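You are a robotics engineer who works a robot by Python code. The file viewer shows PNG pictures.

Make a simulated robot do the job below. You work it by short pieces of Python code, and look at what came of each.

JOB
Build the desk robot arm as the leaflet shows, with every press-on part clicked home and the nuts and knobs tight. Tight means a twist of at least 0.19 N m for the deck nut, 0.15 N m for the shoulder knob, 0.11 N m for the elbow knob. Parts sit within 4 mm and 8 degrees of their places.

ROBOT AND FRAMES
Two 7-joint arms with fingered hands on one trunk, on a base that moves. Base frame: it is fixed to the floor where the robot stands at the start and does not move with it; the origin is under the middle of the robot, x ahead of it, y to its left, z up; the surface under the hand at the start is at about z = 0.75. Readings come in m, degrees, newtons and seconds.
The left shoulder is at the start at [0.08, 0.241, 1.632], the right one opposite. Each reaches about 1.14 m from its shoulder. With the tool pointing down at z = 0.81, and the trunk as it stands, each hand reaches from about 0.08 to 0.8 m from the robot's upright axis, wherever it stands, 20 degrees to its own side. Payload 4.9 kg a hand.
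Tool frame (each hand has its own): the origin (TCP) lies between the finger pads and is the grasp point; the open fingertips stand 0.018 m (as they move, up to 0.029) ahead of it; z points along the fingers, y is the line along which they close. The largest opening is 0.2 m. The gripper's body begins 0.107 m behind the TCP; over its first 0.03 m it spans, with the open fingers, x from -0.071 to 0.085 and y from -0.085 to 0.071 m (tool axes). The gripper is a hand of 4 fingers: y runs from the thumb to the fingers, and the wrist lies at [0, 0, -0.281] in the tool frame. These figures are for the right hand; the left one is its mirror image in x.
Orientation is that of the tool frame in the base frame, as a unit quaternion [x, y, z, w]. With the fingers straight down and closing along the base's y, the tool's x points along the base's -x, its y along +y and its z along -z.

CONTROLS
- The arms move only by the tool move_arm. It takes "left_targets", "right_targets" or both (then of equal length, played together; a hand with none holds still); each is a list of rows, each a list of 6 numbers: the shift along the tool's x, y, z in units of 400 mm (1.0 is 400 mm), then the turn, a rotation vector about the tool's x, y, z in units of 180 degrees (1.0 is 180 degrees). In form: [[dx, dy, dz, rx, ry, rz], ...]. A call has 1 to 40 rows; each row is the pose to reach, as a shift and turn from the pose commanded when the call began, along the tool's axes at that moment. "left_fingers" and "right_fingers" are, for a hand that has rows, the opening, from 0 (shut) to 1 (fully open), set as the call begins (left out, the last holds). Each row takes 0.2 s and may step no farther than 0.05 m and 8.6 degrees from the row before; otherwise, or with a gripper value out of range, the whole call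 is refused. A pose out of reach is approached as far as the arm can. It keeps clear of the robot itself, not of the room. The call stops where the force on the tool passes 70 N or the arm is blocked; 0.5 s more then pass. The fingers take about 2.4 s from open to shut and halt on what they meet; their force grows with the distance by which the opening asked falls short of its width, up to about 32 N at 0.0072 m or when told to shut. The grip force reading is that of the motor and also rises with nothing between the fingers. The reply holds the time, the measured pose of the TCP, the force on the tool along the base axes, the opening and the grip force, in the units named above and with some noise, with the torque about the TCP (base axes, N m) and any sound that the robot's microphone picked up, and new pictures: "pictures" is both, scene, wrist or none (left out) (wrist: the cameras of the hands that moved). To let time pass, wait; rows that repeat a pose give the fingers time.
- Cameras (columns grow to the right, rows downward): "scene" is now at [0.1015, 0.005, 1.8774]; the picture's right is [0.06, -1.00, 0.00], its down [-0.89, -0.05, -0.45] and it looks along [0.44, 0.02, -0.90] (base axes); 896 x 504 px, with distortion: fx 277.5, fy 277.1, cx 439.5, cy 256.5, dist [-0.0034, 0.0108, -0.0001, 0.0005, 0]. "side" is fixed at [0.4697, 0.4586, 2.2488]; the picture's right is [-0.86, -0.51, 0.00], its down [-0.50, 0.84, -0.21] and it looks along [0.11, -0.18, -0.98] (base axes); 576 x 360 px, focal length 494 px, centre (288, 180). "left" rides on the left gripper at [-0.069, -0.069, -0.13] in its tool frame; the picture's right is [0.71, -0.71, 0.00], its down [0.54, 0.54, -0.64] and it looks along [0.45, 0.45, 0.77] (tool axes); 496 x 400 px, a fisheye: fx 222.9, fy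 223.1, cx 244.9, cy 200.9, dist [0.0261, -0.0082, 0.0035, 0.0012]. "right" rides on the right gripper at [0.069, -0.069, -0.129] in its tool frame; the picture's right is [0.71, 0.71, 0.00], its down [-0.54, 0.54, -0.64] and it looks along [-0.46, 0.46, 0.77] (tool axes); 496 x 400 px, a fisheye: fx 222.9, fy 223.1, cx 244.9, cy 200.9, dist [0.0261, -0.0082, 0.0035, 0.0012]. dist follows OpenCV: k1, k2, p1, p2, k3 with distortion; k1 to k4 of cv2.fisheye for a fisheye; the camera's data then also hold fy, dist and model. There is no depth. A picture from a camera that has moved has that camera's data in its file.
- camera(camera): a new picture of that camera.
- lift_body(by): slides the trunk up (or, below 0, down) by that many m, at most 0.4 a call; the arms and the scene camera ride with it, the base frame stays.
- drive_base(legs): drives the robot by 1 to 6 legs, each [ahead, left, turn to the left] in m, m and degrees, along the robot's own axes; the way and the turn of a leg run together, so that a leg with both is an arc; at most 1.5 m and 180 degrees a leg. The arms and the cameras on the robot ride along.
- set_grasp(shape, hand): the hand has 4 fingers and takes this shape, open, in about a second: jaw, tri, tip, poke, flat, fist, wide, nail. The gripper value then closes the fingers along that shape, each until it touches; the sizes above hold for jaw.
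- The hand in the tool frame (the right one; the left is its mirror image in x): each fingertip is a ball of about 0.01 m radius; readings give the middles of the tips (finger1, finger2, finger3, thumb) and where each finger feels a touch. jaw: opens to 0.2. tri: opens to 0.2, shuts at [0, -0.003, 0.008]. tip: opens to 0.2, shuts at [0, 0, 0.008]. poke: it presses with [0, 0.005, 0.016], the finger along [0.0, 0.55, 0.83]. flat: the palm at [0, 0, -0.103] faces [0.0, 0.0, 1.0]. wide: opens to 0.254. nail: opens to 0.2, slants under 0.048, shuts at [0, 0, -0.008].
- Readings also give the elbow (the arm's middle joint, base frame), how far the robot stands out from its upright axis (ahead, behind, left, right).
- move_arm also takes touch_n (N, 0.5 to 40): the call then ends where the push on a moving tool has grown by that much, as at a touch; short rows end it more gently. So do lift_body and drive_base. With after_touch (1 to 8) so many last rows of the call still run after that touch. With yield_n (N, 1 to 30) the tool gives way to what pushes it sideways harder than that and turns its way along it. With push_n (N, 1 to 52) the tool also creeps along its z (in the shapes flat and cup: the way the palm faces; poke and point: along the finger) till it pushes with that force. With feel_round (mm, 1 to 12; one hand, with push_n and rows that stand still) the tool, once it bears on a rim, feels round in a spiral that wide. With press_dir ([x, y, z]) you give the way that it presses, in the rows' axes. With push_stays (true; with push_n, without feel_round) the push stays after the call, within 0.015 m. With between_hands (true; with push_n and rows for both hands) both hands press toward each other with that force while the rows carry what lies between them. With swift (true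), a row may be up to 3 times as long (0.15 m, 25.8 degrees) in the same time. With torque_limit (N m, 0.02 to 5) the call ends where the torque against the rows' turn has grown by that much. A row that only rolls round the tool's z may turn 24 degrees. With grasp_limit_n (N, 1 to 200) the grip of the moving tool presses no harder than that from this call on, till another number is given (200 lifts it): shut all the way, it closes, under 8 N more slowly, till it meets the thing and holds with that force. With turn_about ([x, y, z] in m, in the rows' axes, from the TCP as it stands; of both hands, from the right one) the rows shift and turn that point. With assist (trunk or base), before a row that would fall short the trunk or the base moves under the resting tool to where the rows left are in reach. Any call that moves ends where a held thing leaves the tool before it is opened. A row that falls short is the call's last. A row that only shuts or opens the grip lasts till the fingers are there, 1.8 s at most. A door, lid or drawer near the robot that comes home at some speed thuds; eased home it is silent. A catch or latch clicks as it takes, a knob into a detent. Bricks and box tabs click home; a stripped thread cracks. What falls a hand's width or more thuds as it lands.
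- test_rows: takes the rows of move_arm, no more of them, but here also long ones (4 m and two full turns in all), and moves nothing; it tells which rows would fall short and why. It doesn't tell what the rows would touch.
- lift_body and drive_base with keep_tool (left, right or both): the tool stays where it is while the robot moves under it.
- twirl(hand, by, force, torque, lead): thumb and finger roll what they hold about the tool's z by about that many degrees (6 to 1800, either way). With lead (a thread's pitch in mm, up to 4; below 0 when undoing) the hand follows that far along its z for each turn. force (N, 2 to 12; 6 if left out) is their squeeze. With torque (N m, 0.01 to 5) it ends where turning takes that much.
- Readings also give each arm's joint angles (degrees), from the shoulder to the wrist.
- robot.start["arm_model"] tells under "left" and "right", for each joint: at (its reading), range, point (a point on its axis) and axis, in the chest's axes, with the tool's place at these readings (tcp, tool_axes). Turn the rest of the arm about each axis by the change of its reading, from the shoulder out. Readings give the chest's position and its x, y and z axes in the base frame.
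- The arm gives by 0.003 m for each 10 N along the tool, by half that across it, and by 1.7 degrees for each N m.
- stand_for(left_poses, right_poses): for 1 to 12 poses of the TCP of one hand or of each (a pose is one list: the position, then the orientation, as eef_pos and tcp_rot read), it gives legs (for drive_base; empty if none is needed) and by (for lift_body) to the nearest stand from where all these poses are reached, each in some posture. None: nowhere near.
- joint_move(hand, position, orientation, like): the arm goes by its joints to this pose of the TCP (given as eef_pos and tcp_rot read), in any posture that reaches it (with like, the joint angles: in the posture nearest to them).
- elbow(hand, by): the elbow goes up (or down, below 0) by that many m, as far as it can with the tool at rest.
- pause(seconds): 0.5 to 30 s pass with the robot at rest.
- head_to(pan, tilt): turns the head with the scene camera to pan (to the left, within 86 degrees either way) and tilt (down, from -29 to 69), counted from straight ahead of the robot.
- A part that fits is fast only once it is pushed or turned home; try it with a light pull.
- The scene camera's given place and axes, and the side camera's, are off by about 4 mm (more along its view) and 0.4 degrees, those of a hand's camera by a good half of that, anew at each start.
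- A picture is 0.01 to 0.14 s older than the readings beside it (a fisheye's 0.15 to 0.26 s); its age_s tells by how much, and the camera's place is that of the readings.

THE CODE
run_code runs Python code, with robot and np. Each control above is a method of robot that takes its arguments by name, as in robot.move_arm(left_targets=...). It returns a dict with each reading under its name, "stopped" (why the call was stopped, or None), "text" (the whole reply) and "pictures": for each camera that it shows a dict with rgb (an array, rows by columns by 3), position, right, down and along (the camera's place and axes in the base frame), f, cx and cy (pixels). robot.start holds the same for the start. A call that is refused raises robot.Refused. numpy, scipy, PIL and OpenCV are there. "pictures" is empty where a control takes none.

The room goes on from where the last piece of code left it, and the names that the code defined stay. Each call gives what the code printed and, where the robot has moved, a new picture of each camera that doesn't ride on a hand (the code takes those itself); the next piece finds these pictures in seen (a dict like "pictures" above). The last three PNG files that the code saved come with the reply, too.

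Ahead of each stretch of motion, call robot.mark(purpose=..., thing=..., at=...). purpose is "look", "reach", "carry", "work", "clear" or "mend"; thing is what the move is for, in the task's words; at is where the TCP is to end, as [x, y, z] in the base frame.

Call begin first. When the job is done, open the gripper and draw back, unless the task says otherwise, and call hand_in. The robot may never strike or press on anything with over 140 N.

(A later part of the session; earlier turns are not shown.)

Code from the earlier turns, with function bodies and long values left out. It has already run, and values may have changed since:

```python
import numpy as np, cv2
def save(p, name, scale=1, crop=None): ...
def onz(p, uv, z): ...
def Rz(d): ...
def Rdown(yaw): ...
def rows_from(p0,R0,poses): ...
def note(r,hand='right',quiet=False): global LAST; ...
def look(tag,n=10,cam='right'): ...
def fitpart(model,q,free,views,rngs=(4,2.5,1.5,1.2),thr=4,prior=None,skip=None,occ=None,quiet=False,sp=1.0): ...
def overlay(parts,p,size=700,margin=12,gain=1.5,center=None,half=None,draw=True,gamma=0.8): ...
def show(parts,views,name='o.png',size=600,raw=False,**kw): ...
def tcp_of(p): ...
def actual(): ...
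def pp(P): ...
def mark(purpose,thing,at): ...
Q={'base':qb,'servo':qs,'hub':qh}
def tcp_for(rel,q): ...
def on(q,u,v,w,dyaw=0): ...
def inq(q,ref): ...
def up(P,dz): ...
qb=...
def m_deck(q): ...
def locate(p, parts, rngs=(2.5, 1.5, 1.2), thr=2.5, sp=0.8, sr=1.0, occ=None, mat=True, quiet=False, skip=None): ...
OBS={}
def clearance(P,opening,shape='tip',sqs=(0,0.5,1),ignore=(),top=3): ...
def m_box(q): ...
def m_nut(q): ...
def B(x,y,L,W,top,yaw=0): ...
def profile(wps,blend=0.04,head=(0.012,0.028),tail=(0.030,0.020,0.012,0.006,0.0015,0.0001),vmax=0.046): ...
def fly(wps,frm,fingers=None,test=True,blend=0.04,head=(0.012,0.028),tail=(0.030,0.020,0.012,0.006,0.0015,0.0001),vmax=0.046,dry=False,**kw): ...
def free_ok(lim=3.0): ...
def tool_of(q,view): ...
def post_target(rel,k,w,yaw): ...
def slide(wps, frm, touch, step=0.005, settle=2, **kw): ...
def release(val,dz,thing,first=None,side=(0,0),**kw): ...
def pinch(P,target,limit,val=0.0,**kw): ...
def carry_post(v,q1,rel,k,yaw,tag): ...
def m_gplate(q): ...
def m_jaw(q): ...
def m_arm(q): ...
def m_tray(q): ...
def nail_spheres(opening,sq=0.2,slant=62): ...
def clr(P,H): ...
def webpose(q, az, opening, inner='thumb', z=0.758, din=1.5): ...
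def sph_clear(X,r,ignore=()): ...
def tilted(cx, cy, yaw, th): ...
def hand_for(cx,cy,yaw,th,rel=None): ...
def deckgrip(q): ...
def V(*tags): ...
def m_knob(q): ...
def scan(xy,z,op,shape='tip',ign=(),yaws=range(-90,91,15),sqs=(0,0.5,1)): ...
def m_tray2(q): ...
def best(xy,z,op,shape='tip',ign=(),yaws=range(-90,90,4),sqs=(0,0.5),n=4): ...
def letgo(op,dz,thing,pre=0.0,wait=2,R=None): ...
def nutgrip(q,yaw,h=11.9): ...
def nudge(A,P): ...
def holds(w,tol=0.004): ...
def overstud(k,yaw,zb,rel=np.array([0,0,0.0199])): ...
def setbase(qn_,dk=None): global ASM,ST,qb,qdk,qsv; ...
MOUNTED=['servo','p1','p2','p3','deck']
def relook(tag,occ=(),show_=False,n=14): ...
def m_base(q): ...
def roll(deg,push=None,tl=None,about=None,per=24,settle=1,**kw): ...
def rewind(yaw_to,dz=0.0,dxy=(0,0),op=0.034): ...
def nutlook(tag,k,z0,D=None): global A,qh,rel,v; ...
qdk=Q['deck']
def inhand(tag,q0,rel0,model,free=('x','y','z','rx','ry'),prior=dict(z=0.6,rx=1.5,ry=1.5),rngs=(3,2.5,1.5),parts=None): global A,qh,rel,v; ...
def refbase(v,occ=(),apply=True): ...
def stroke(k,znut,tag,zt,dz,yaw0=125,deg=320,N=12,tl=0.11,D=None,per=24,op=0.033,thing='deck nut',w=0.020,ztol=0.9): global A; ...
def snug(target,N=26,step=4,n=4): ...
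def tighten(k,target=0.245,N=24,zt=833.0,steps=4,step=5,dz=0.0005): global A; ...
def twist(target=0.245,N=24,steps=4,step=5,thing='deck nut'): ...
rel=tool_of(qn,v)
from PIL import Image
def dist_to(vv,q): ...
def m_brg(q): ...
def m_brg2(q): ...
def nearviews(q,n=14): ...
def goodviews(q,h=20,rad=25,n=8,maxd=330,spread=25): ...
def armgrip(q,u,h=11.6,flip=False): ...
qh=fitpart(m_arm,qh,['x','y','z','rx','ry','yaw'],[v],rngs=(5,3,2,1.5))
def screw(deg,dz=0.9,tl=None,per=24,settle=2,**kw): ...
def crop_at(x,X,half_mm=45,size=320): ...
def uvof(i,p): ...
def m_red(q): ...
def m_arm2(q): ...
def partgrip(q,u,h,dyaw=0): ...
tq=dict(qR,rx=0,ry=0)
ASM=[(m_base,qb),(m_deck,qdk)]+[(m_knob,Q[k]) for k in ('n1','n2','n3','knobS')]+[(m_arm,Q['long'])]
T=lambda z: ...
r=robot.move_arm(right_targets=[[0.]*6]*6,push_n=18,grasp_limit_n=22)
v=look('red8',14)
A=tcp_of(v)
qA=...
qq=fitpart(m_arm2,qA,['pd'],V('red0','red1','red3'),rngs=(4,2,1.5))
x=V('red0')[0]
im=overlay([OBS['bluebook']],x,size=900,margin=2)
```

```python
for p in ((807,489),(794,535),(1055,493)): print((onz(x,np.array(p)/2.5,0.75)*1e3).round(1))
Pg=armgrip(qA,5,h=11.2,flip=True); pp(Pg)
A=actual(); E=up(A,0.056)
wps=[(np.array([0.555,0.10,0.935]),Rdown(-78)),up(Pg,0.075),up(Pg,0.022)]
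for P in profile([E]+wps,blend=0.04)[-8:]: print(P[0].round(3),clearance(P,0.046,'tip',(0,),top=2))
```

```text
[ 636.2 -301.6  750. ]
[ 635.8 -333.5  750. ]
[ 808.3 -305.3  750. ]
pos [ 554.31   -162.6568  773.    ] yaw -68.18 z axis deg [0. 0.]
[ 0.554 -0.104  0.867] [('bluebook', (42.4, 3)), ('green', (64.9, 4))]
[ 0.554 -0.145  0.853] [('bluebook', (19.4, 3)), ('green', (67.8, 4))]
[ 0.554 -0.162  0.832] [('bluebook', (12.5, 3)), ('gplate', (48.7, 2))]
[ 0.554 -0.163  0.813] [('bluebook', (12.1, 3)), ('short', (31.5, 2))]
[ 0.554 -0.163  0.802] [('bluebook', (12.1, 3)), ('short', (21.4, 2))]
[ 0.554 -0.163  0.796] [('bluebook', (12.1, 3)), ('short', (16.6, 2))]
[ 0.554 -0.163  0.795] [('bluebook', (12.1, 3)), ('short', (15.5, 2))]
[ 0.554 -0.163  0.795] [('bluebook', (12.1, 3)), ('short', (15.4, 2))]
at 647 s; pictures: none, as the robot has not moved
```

```python
OBS['bluebook']=(m_box,dict(x=722,y=-320,z=750,yaw=-1,L=176,W=38,H=240))
Pg=armgrip(qA,7,h=11.2,flip=True)
mark('clear','red servo',E[0])
poses=[up(A,0.0)]*3+profile([A,E],head=(0.004,0.012,0.022),tail=(0.012,),vmax=0.03)
r=robot.move_arm(right_targets=rows_from(up(A,-0.007)[0],A[1],poses),right_fingers=0.058/0.2); note(r)
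v=look('red9',14); locate(v,ASM,occ=[(m_red,Q['red'])]); 
q=fitpart(m_red,Q['red'],['x','y','z','yaw'],[v],rngs=(3,2,1.5),prior=dict(z=0.5)); print(inq(q,tq))
mark('reach','short arm',Pg[0])
r=robot.set_grasp(shape='tip',hand='right'); note(r)
A=actual()
wps=[(np.array([0.555,0.10,0.935]),Rdown(-78)),up(Pg,0.075),up(Pg,0.022)]
r=fly(wps,A,fingers=0.046/0.2,blend=0.04)
v=look('short0',12); locate(v,[]); A=tcp_of(v); pp(A)
qA=fitpart(m_arm,qA,['x','y','yaw'],[v],rngs=(3,2,1.5))
save(v,'a.png',2.5)
```

```text
t 648.5 stop: None pos [0.5786 0.351  0.9472] yaw -94.13 tilt 0.73 F [0.2, 0.4, 0.3] M [0.0, 0.03, 0.01] open 0.0591 grip 0.1
    right joints allow a turn about the tool's z of : [100.0, -260.0]
locate red9 [ 1.22 -0.09 -1.1   1.05  1.07 -0.29] sd [0.1  0.12 0.08 0.39 0.24 0.2 ] n [575, 517, 151, 147, 25, 188, 384] 545
x=580.56(0.12) y=351.05(0.14) z=858.94(0.30) yaw=-92.19(0.26) | n [415] mad px 0.27
[ 0.0693  0.3721 -0.5989  0.9914]
t 649.4 stop: None pos [0.5786 0.3512 0.9469] yaw -94.21 tilt 0.89 F [-0.1, -0.6, -0.5] M [-0.02, 0.02, -0.04] open 0.1927 grip 0.2
t 654.1 stop: None pos [ 0.5563 -0.1606  0.7942] yaw -67.98 tilt 0.16 F [1.3, 0.3, 0.5] M [-0.01, -0.01, -0.02] open 0.0469 grip 0.2
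    right joints allow a turn about the tool's z of : [200.0, -200.0]
locate short0 [ 0.37 -2.56  0.34  0.74  0.22 -1.22] sd [0.16 0.13 0.18 0.63 0.48 0.48] n [] 311
pos [ 557.4477 -162.7135  793.4782] yaw -68.00 z axis deg [0.094  0.1582]
x=556.48(0.06) y=-167.07(0.05) yaw=111.76(0.07) | n [429] mad px 0.32
at 654 s; pictures: scene, side, a.png
```

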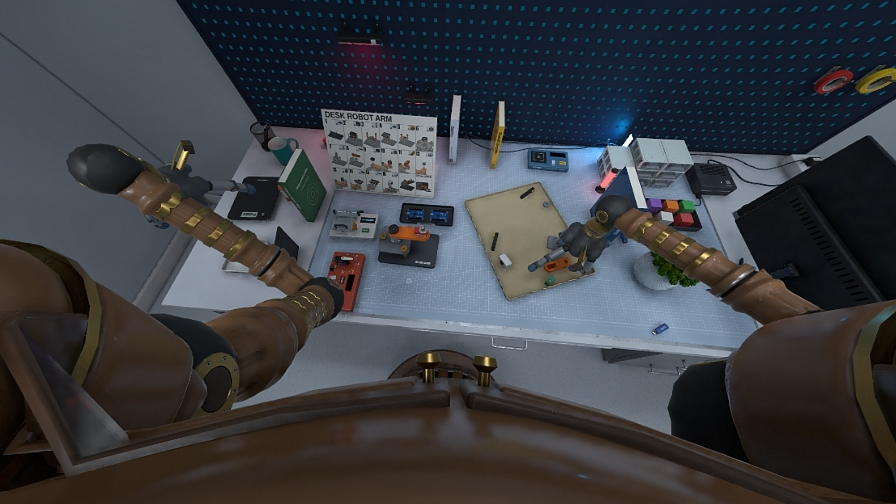

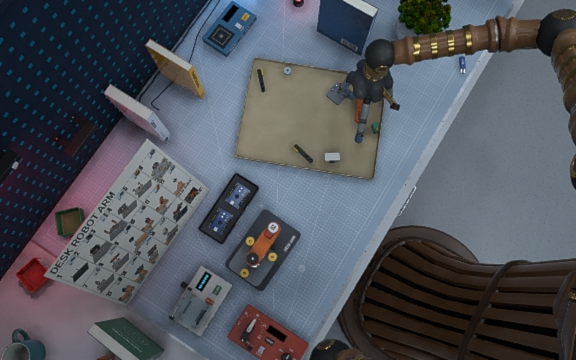

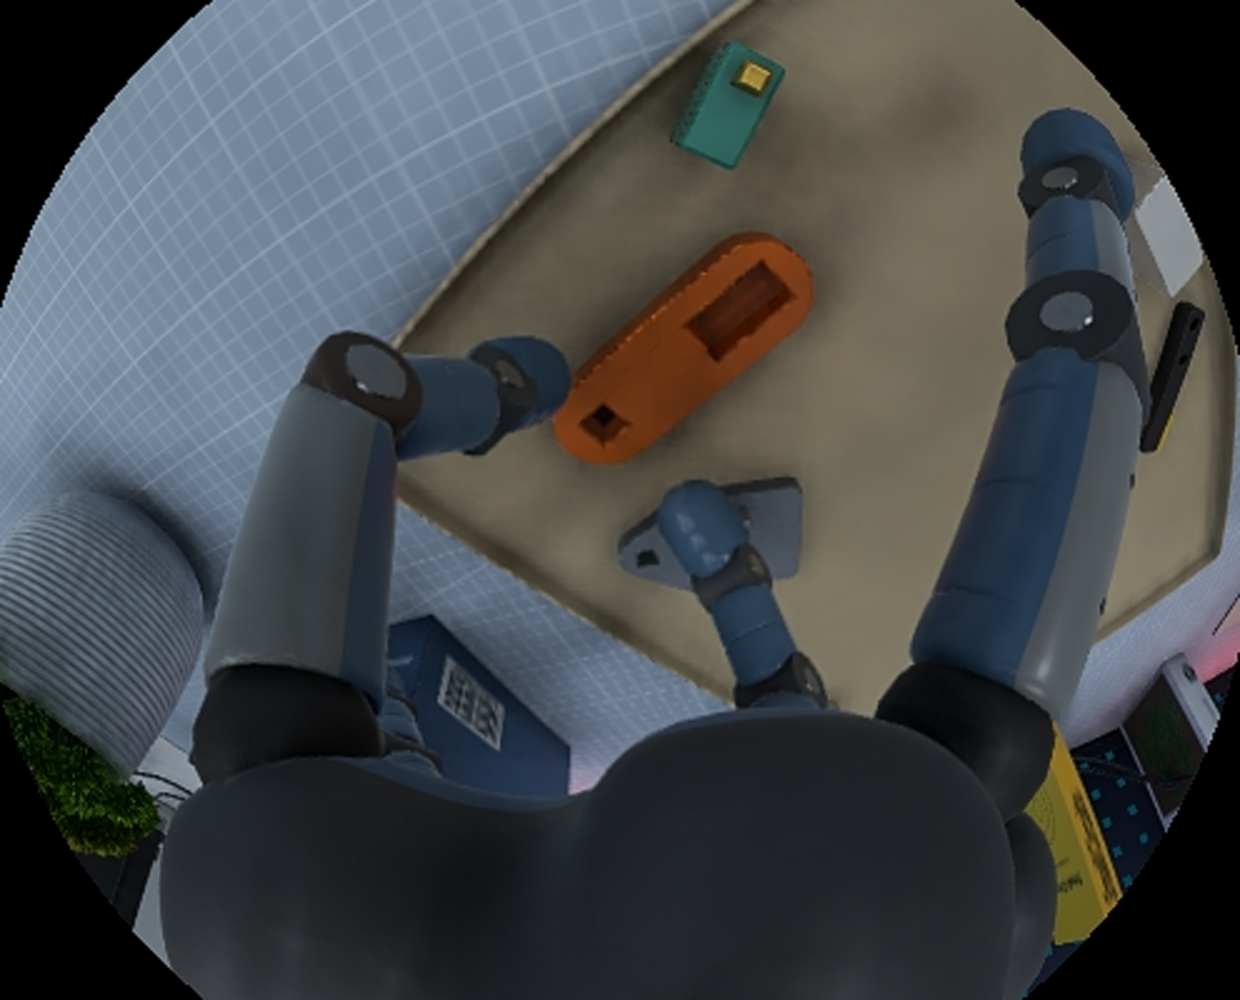

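```python
Pg=armgrip(qA,7,h=10.9,flip=True)
r=slide([up(Pg,0.017),Pg],A,3.0,step=0.004)
v=look('short1',12); locate(v,[(m_arm,qA)]); A=tcp_of(v); pp(A); print(Pg[1].T@(Pg[0]-A[0])*1e3, LAST['right_force'])
```

```text
t 656.5 stop: stopped in row 8 (right hand): the force on the tool changed by as much as was asked; the commanded pose now lies on the row's line, as far along as the tool got pos [ 0.5533 -0.1603  0.7738] yaw -67.98 tilt 0.16 F [-0.3, 0.3, -0.6] M [-0.02, 0.03, -0.01] open 0.0468 grip 0.0
    right_touch : [None, None, None, [0.0003, -0.034, 0.0203]]
    right joints allow a turn about the tool's z of : [200.0, -200.0]
    stopped in row 8 (right hand) : the force on the tool changed by as much as was asked; the commanded pose now lies on the row's line, as far along as the tool got
locate short1 [ 0.44 -0.74  1.16  1.82 -0.31  1.04] sd [0.1  0.11 0.11 0.46 0.5  0.34] n [452] 262
pos [ 553.2925 -160.0093  773.4207] yaw -67.95 z axis deg [0.0207 0.1115]
[-0.7433  0.3468  0.7207] [-0.3, 0.3, -0.6]
at 657 s; pictures: scene, side
```

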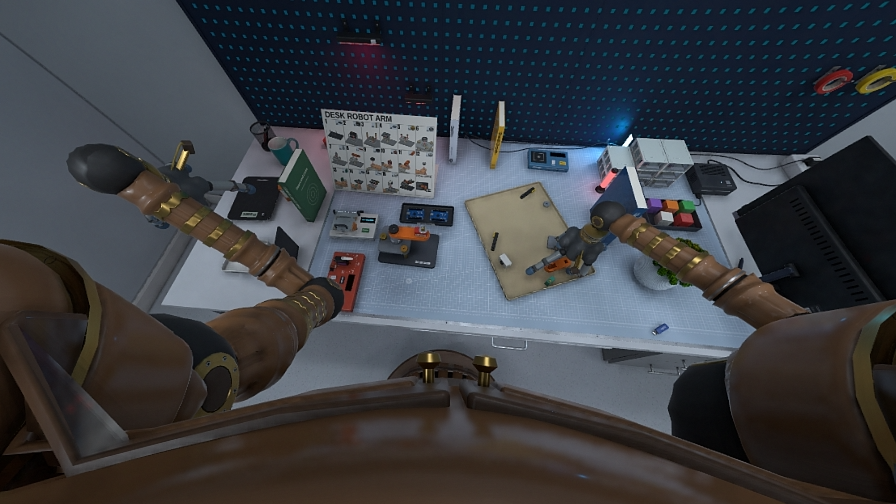

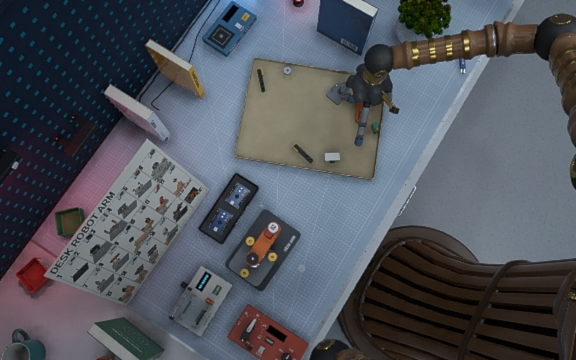

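```python
q0=dict(qA,rx=0,ry=0)
r=robot.move_arm(right_targets=[[0,0,0.0012/0.4,0,0,0]]*2,right_fingers=0.0,grasp_limit_n=12); note(r); holds(0.031,0.005)
Pg2=(np.r_[A[0][:2],0.7728],Pg[1])
rel0=(Pg2[1].T@(np.array([qA['x'],qA['y'],753.8])/1e3-Pg2[0]),Pg2[1].T@Rz(qA['yaw']))
Q['red'].update(yaw=-92.9); e=on(Q['red'],9.0,0,37.75); print(e)
tq=dict(q0,x=e['x'],y=e['y'],z=e['z'],yaw=Q['red']['yaw']-90)
Pp=tcp_for(rel0,dict(tq,z=924)); pp(Pp)
mark('carry','short arm',up(Pp,-0.027)[0])
r=robot.move_arm(right_targets=[[0,0,-a/400,0,0,0] for a in (4,11,18)]); note(r)
inhand('short2',q0,rel0,m_arm,free=('x','y','z','rx','ry','yaw'),prior=dict(z=0.5,rx=2,ry=2,yaw=1),parts=[(m_gplate,Q['gplate'])])
```

```text
t 657.4 stop: None pos [ 0.5539 -0.1589  0.7755] yaw -67.98 tilt 0.16 F [0.3, -0.8, 3.5] M [0.02, 0.03, 0.01] open 0.0273 grip 8.4
    right_touch : [None, [0.0011, 0.0213, 0.0143], None, [0.0002, -0.0198, 0.0143]]
    right joints allow a turn about the tool's z of : [200.0, -200.0]
{'x': np.float64(579.7371919504322), 'y': np.float64(342.15191037844465), 'z': np.float64(897.05), 'yaw': -92.9, 'rx': 0, 'ry': 0}
pos [571.9862 342.1973 943.    ] yaw -2.90 z axis deg [0. 0.]
t 658.5 stop: None pos [ 0.5536 -0.1575  0.79  ] yaw -67.98 tilt 0.26 F [-0.5, 0.9, -0.3] M [0.0, -0.02, -0.03] open 0.0312 grip 12.0
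    right_touch : [None, [-0.0002, 0.018, 0.0069], None, [0.0002, -0.0163, 0.0073]]
    right joints allow a turn about the tool's z of : [200.0, -200.0]
locate short2 [ 0.47  1.27 -0.31  0.73  0.72 -0.61] sd [0.15 0.11 0.14 0.56 0.48 0.38] n [247] 323
pos [ 553.651  -158.5554  789.2929] yaw -67.98 z axis deg [0.1769 0.109 ]
x=556.58(0.10) y=-166.18(0.04) z=771.22(0.12) rx=-3.60(0.21) ry=-0.30(0.26) yaw=111.17(0.14) | n [406] mad px 0.27
in hand mm [-8.1796 -0.2061 18.0671] axis [3.4781 1.2773] yaw rel 179.15
at 658 s; pictures: scene, side
```

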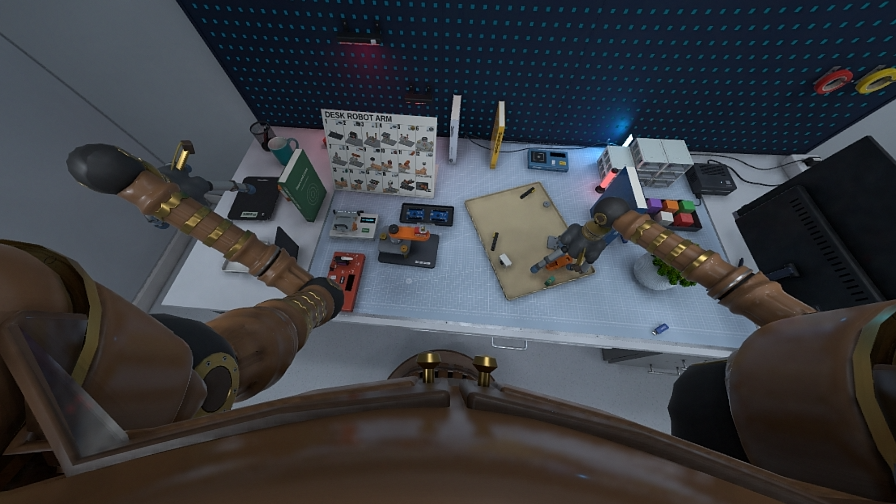

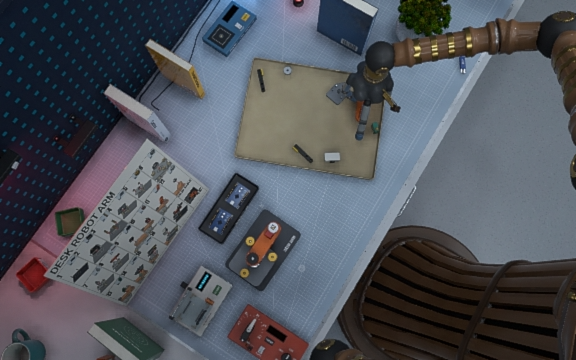

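```python
rel0=rel; q0=dict(qh)
Pp=tcp_for(rel0,dict(tq,z=925,rx=0,ry=0)); pp(Pp)
wps=[up(A,0.05),(np.array([0.56,0.05,0.955]),Rdown(-45)),up(Pp,0.018),Pp]
for P in profile([A]+wps,blend=0.02)[:8]: print(P[0].round(3),clearance(P,0.031,'tip',(0.5,1),('short',),top=1))
r=fly(wps,A,head=(0.010,0.025),blend=0.02)
ASM=[(m_base,qb),(m_deck,qdk)]+[(m_knob,Q[k]) for k in ('n1','n2','n3','knobS')]+[(m_arm,Q['long']),(m_red,Q['red'])]
inhand('short3',q0,rel0,m_arm,free=('x','y','z','rx','ry','yaw'),prior=dict(z=0.5,rx=3,ry=3,yaw=1),parts=ASM,rngs=(5,3,2.5,1.5))
print(inq(qh,tq))
show([(m_arm,qh),(m_red,Q['red'])],[v],name='/tmp/o.png',size=800,raw=True)
```

```text
pos [572.6669 342.202  943.5304] yaw -2.04 z axis deg [-3.4304  1.4006]
[ 0.554 -0.159  0.801] [('bluebook', (26.7, 3))]
[ 0.554 -0.158  0.828] [('bluebook', (27.2, 3))]
[ 0.555 -0.127  0.857] [('bluebook', (49.1, 3))]
[ 0.556 -0.088  0.878] [('green', (79.1, 4))]
[ 0.557 -0.05   0.9  ] [('cam', (102.6, 1))]
[ 0.558 -0.011  0.921] [('cam', (125.9, 2))]
[0.559 0.028 0.943] [('cam', (140.5, 2))]
[0.561 0.07  0.955] [('cam', (152.9, 4))]
t 663.3 stop: None pos [0.5744 0.3421 0.9449] yaw -2.41 tilt 3.92 F [-0.2, -0.6, -1.0] M [0.03, 0.0, 0.01] open 0.0312 grip 11.8
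    right_touch : [None, [0.0005, 0.018, 0.0065], None, [0.0002, -0.0164, 0.0078]]
    right joints allow a turn about the tool's z of : [190.0, -160.0]
locate short3 [-1.74 -0.61  0.57  1.35  1.09 -0.72] sd [0.13 0.14 0.1  0.41 0.29 0.25] n [685, 263, 43, 81, 55, 107, 212, 37] 655
pos [573.2841 342.699  944.3365] yaw -2.35 z axis deg [-3.5788  1.4558]
x=580.57(0.05) y=343.02(0.10) z=926.03(0.12) rx=-0.16(0.23) ry=0.10(0.21) yaw=177.56(0.13) | n [397] mad px 0.27
in hand mm [-8.4144  0.206  17.8203] axis [3.5451 1.4711] yaw rel 179.91
[-0.7881 -0.9087 28.9776  0.4572]
at 663 s; pictures: scene, side, o.png
```

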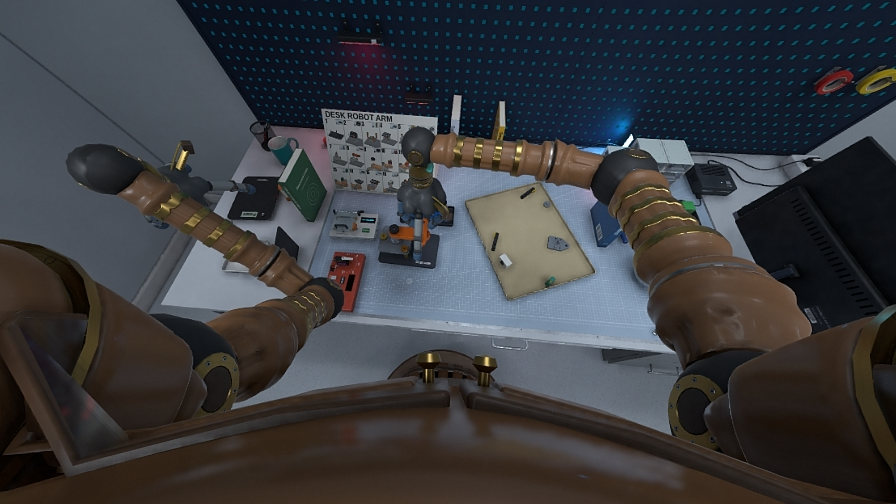

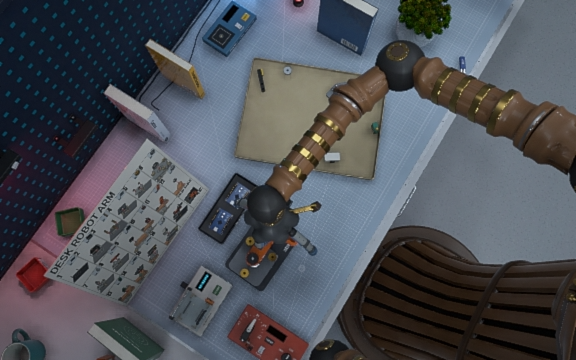

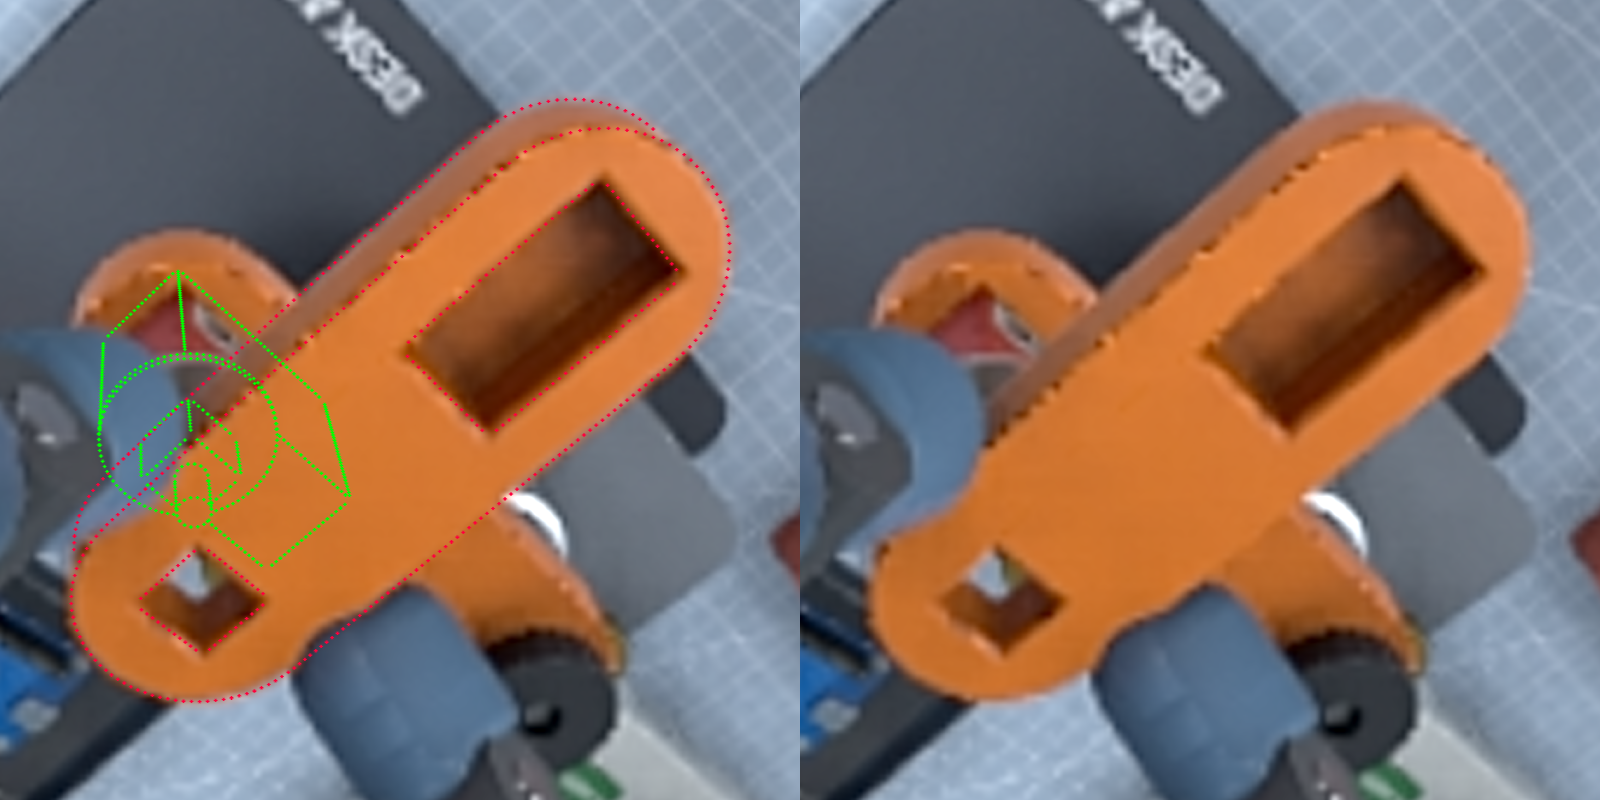

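```python
tq.update(x=tq['x']+0.2,rx=0,ry=0); relx=rel
T=lambda z: tcp_for(relx,dict(tq,z=z))
r=slide([T(921.5),T(912),T(894.5)],A,4.0,step=0.004)
inhand('short4',q0,relx,m_arm,free=('x','y','z','rx','ry','yaw'),prior=dict(z=0.5,rx=3,ry=3,yaw=1),parts=ASM)
print(inq(qh,tq))
show([(m_arm,qh),(m_red,Q['red'])],[v],name='/tmp/o.png',size=800,raw=True)
```

```text
t 665.5 stop: stopped in row 9 (right hand): the force on the tool changed by as much as was asked; the commanded pose now lies on the row's line, as far along as the tool got pos [0.5732 0.3398 0.9276] yaw -2.75 tilt 3.92 F [-0.7, 0.5, -0.5] M [0.01, 0.0, -0.01] open 0.0297 grip 12.2
    right_touch : [None, [0.0015, 0.0167, 0.0079], None, [-0.0001, -0.0167, 0.0079]]
    right joints allow a turn about the tool's z of : [200.0, -170.0]
    stopped in row 9 (right hand) : the force on the tool changed by as much as was asked; the commanded pose now lies on the row's line, as far along as the tool got
locate short4 [ 0.29 -0.44  0.45  0.09  1.28  0.97] sd [0.12 0.13 0.09 0.4  0.28 0.25] n [735, 317, 40, 8, 8, 109, 188, 47] 633
pos [573.1298 341.2025 926.8738] yaw -2.84 z axis deg [-3.6852  1.3883]
x=579.79(0.05) y=341.27(0.09) z=908.46(0.12) rx=-1.85(0.21) ry=1.34(0.20) yaw=177.63(0.12) | n [396] mad px 0.26
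in hand mm [-7.8428  0.0169 17.9476] axis [2.501  3.1151] yaw rel -179.53
[ 0.0996  0.8867 11.4057  0.5294]
at 666 s; pictures: scene, side, o.png
```

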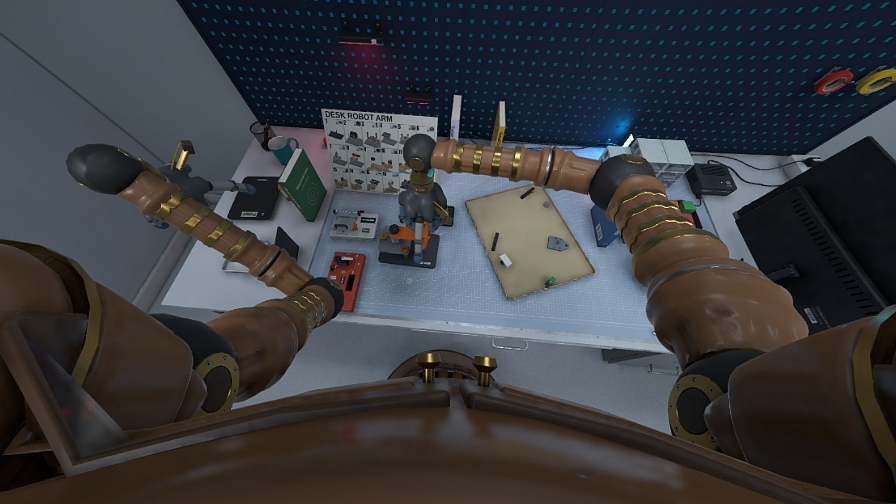

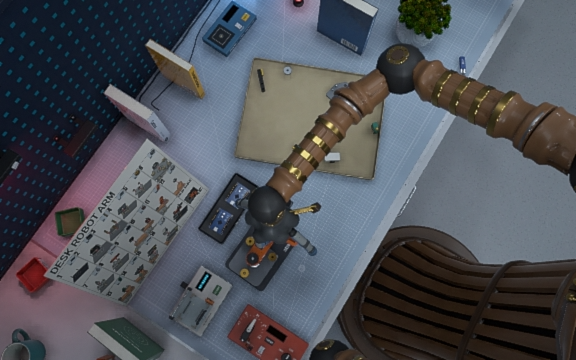

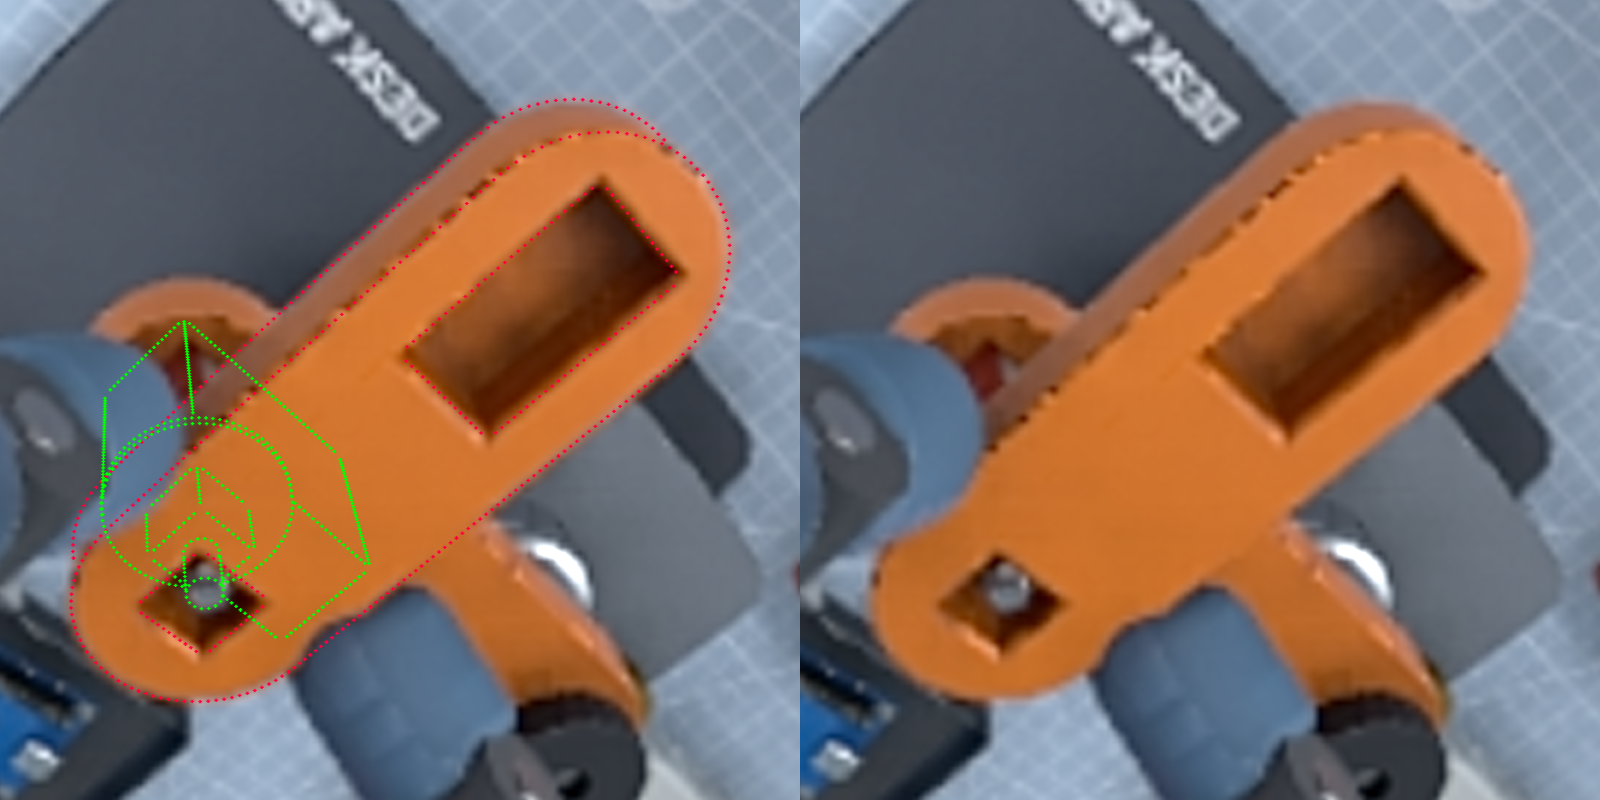

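```python
d=np.array([-0.0004,0.0012,0])
r=slide([(A[0]+d+[0,0,0.0005],A[1]),(A[0]+d+[0,0,-0.0145],A[1])],A,5.0,step=0.003)
inhand('short5',qh,rel,m_arm,free=('x','y','z','rx','ry','yaw'),prior=dict(z=0.5,rx=3,ry=3,yaw=1),parts=ASM)
print(inq(qh,tq))
show([(m_arm,qh),(m_red,Q['red'])],[v],name='/tmp/o.png',size=800,raw=True)
```

```text
t 666.9 stop: stopped in row 5 (right hand): the force on the tool changed by as much as was asked; the commanded pose now lies on the row's line, as far along as the tool got pos [0.5725 0.3434 0.9271] yaw -2.75 tilt 3.92 F [-1.5, -0.1, -0.5] M [-0.01, 0.01, 0.0] open 0.0302 grip 12.3
    right_touch : [None, [0.001, 0.0173, 0.008], None, [0.0, -0.0164, 0.0078]]
    right joints allow a turn about the tool's z of : [200.0, -170.0]
    stopped in row 5 (right hand) : the force on the tool changed by as much as was asked; the commanded pose now lies on the row's line, as far along as the tool got
locate short5 [ 1.8  -0.73 -0.14  0.59  1.09 -0.67] sd [0.11 0.13 0.09 0.39 0.28 0.24] n [706, 301, 40, 0, 11, 115, 189, 55] 618
pos [573.268  342.3226 925.003 ] yaw -2.86 z axis deg [-3.7257  1.3618]
x=579.18(0.07) y=342.28(0.10) z=906.12(0.13) rx=-0.14(0.24) ry=4.80(0.20) yaw=177.13(0.12) | n [395] mad px 0.30
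in hand mm [-7.1472 -0.1306 18.4552] axis [-0.9925  1.5511] yaw rel 179.99
[ 0.7584 -0.0898  9.0667  0.035 ]
at 667 s; pictures: scene, side, o.png
```

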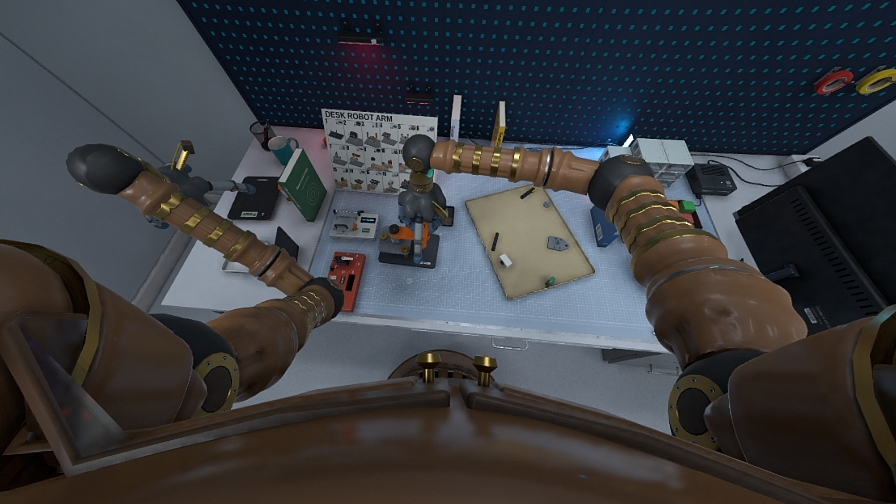

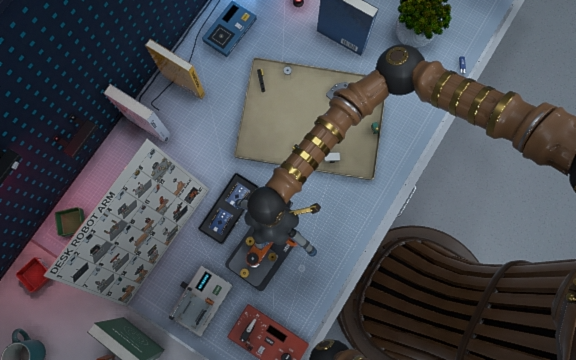

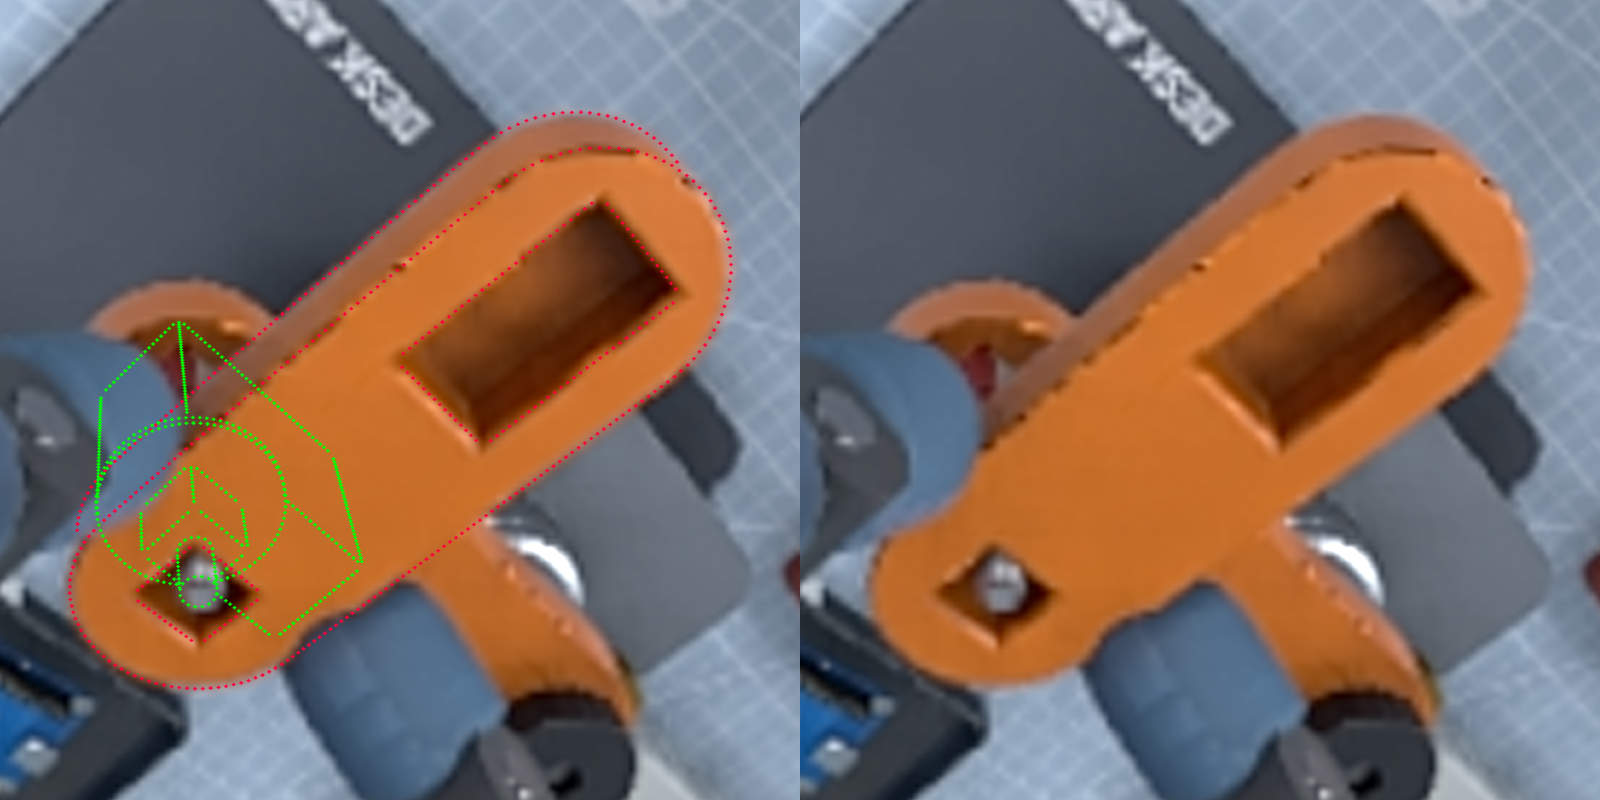

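```python
tq.update(x=579.1,y=342.25); relx=rel
T=lambda z: tcp_for(relx,dict(tq,z=z))
r=slide([T(906.2),T(894.5)],A,6.0,step=0.003)
inhand('short6',qh,rel,m_arm,free=('x','y','z','rx','ry','yaw'),prior=dict(z=0.5,rx=3,ry=3,yaw=1),parts=ASM)
print(inq(qh,tq))
show([(m_arm,qh),(m_red,Q['red'])],[v],name='/tmp/o.png',size=800,raw=True)
```

```text
t 668.6 stop: None pos [0.5711 0.3423 0.9138] yaw -2.75 tilt 1.75 F [-1.0, -1.0, 5.4] M [-0.06, 0.03, -0.06] open 0.0298 grip 11.9
    right_touch : [None, [-0.0003, 0.0181, 0.008], None, [0.0, -0.0159, 0.0082]]
    right joints allow a turn about the tool's z of : [210.0, -170.0]
    heard : snap
locate short6 [-0.15 -0.47  1.97  0.88  1.23  0.87] sd [0.11 0.12 0.09 0.4  0.27 0.25] n [757, 293, 51, 20, 1, 126, 184, 83] 551
pos [570.8034 342.5404 916.1858] yaw -2.77 z axis deg [0.8855 1.5004]
x=579.42(0.05) y=342.14(0.09) z=898.87(0.13) rx=-0.54(0.21) ry=-3.98(0.20) yaw=176.17(0.12) | n [391] mad px 0.24
in hand mm [-8.382  -0.4522 17.4348] axis [3.1876 1.8809] yaw rel 178.94
[-0.3276  0.0949  1.8157 -0.9303]
at 669 s; pictures: scene, side, o.png
```

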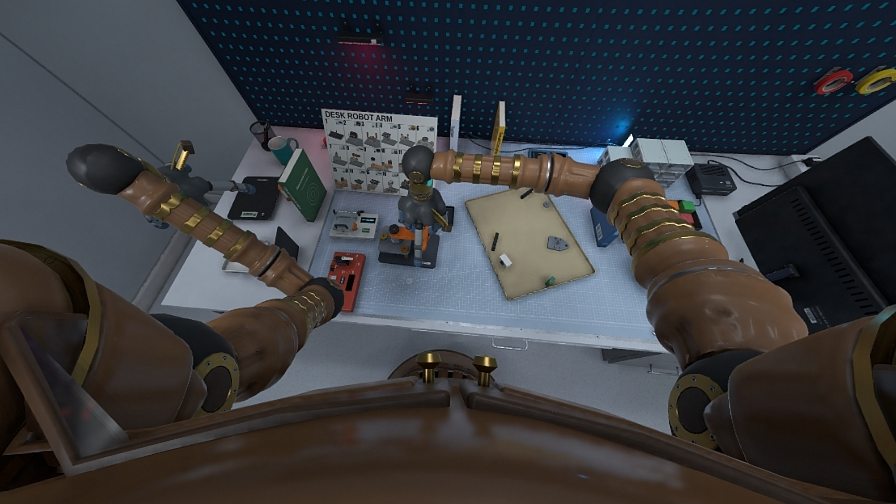

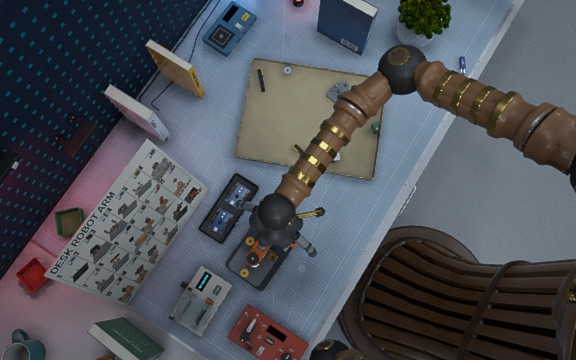

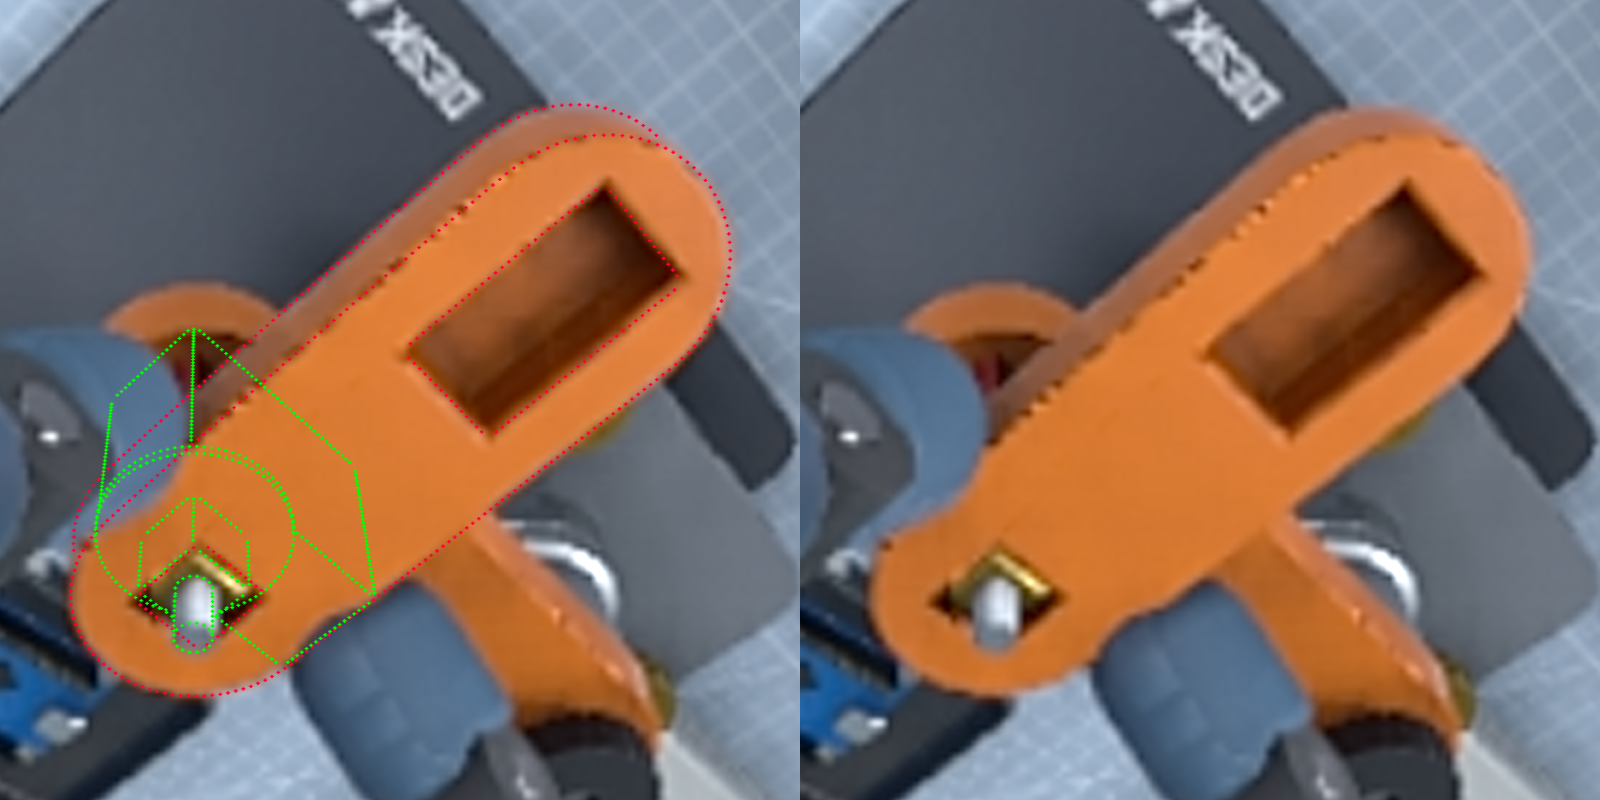

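```python
inhand('short7',qh,rel,m_arm,free=('x','y','z','rx','ry','yaw'),prior=dict(z=1.5,rx=3,ry=5,yaw=1),parts=ASM,rngs=(6,4,2.5,1.5))
print(inq(qh,tq))
show([(m_arm,qh),(m_red,Q['red'])],[v],name='/tmp/o.png',size=800,raw=True)
```

```text
locate short7 [-0.15 -0.47  1.96  0.85  1.22  0.87] sd [0.11 0.12 0.09 0.4  0.27 0.25] n [753, 293, 51, 22, 1, 127, 185, 79] 556
pos [570.8014 342.5413 916.1834] yaw -2.77 z axis deg [0.8873 1.5009]
x=579.43(0.05) y=342.12(0.09) z=898.96(0.13) rx=-0.50(0.22) ry=-4.09(0.20) yaw=176.15(0.12) | n [395] mad px 0.24
in hand mm [-8.3912 -0.4668 17.333 ] axis [3.2903 1.8408] yaw rel 178.93
[-0.3338  0.1113  1.915  -0.946 ]
at 669 s; pictures: o.png
```

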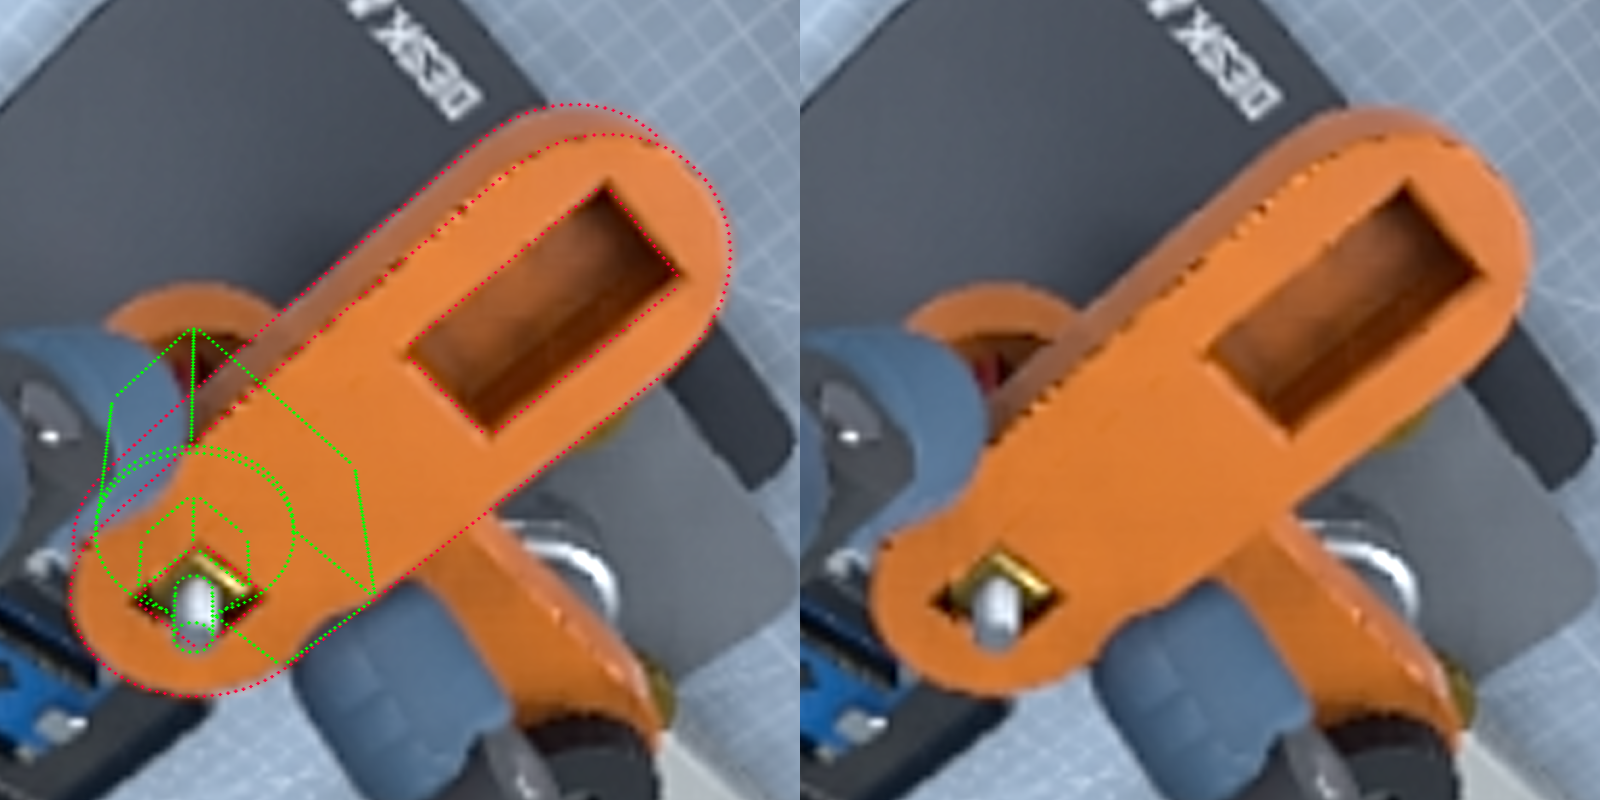

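```python
mark('work','short arm',A[0])
r=robot.move_arm(right_targets=[[0.]*6]*3,push_n=10,grasp_limit_n=16); note(r)
inhand('short8',dict(qh),rel,m_arm,free=('x','y','z','rx','ry','yaw'),prior=dict(z=1.5,rx=3,ry=5,yaw=1),parts=ASM,rngs=(8,5,2.5,1.5))
print(inq(qh,tq))
show([(m_arm,qh),(m_red,Q['red'])],[v],name='/tmp/o.png',size=800,raw=True)
```

```text
t 669.4 stop: None pos [0.57   0.3421 0.9141] yaw -2.75 tilt 1.75 F [-0.9, -1.5, 8.8] M [-0.05, 0.02, -0.04] open 0.0309 grip 16.0
    left_mean force : [-0.05, -0.04, 0.12]
    right_mean force : [-0.69, -0.93, 7.7]
    right_touch : [None, [0.0005, 0.0187, 0.0076], None, [0.0002, -0.0159, 0.0067]]
    right joints allow a turn about the tool's z of : [210.0, -170.0]
locate short8 [-0.02 -1.59  0.91  1.28  1.49  1.27] sd [0.11 0.13 0.1  0.41 0.28 0.27] n [742, 288, 50, 21, 119, 186, 73] 547
pos [570.6834 342.1687 914.7846] yaw -2.78 z axis deg [0.9497 1.4822]
x=578.97(0.06) y=341.83(0.09) z=897.97(0.12) rx=-1.21(0.20) ry=-1.68(0.18) yaw=176.00(0.12) | n [393] mad px 0.24
in hand mm [-8.0303 -0.3846 16.9387] axis [0.8615 2.6524] yaw rel 178.78
[ 0.1132  0.4245  0.9166 -1.1042]
at 669 s; pictures: scene, side, o.png
```

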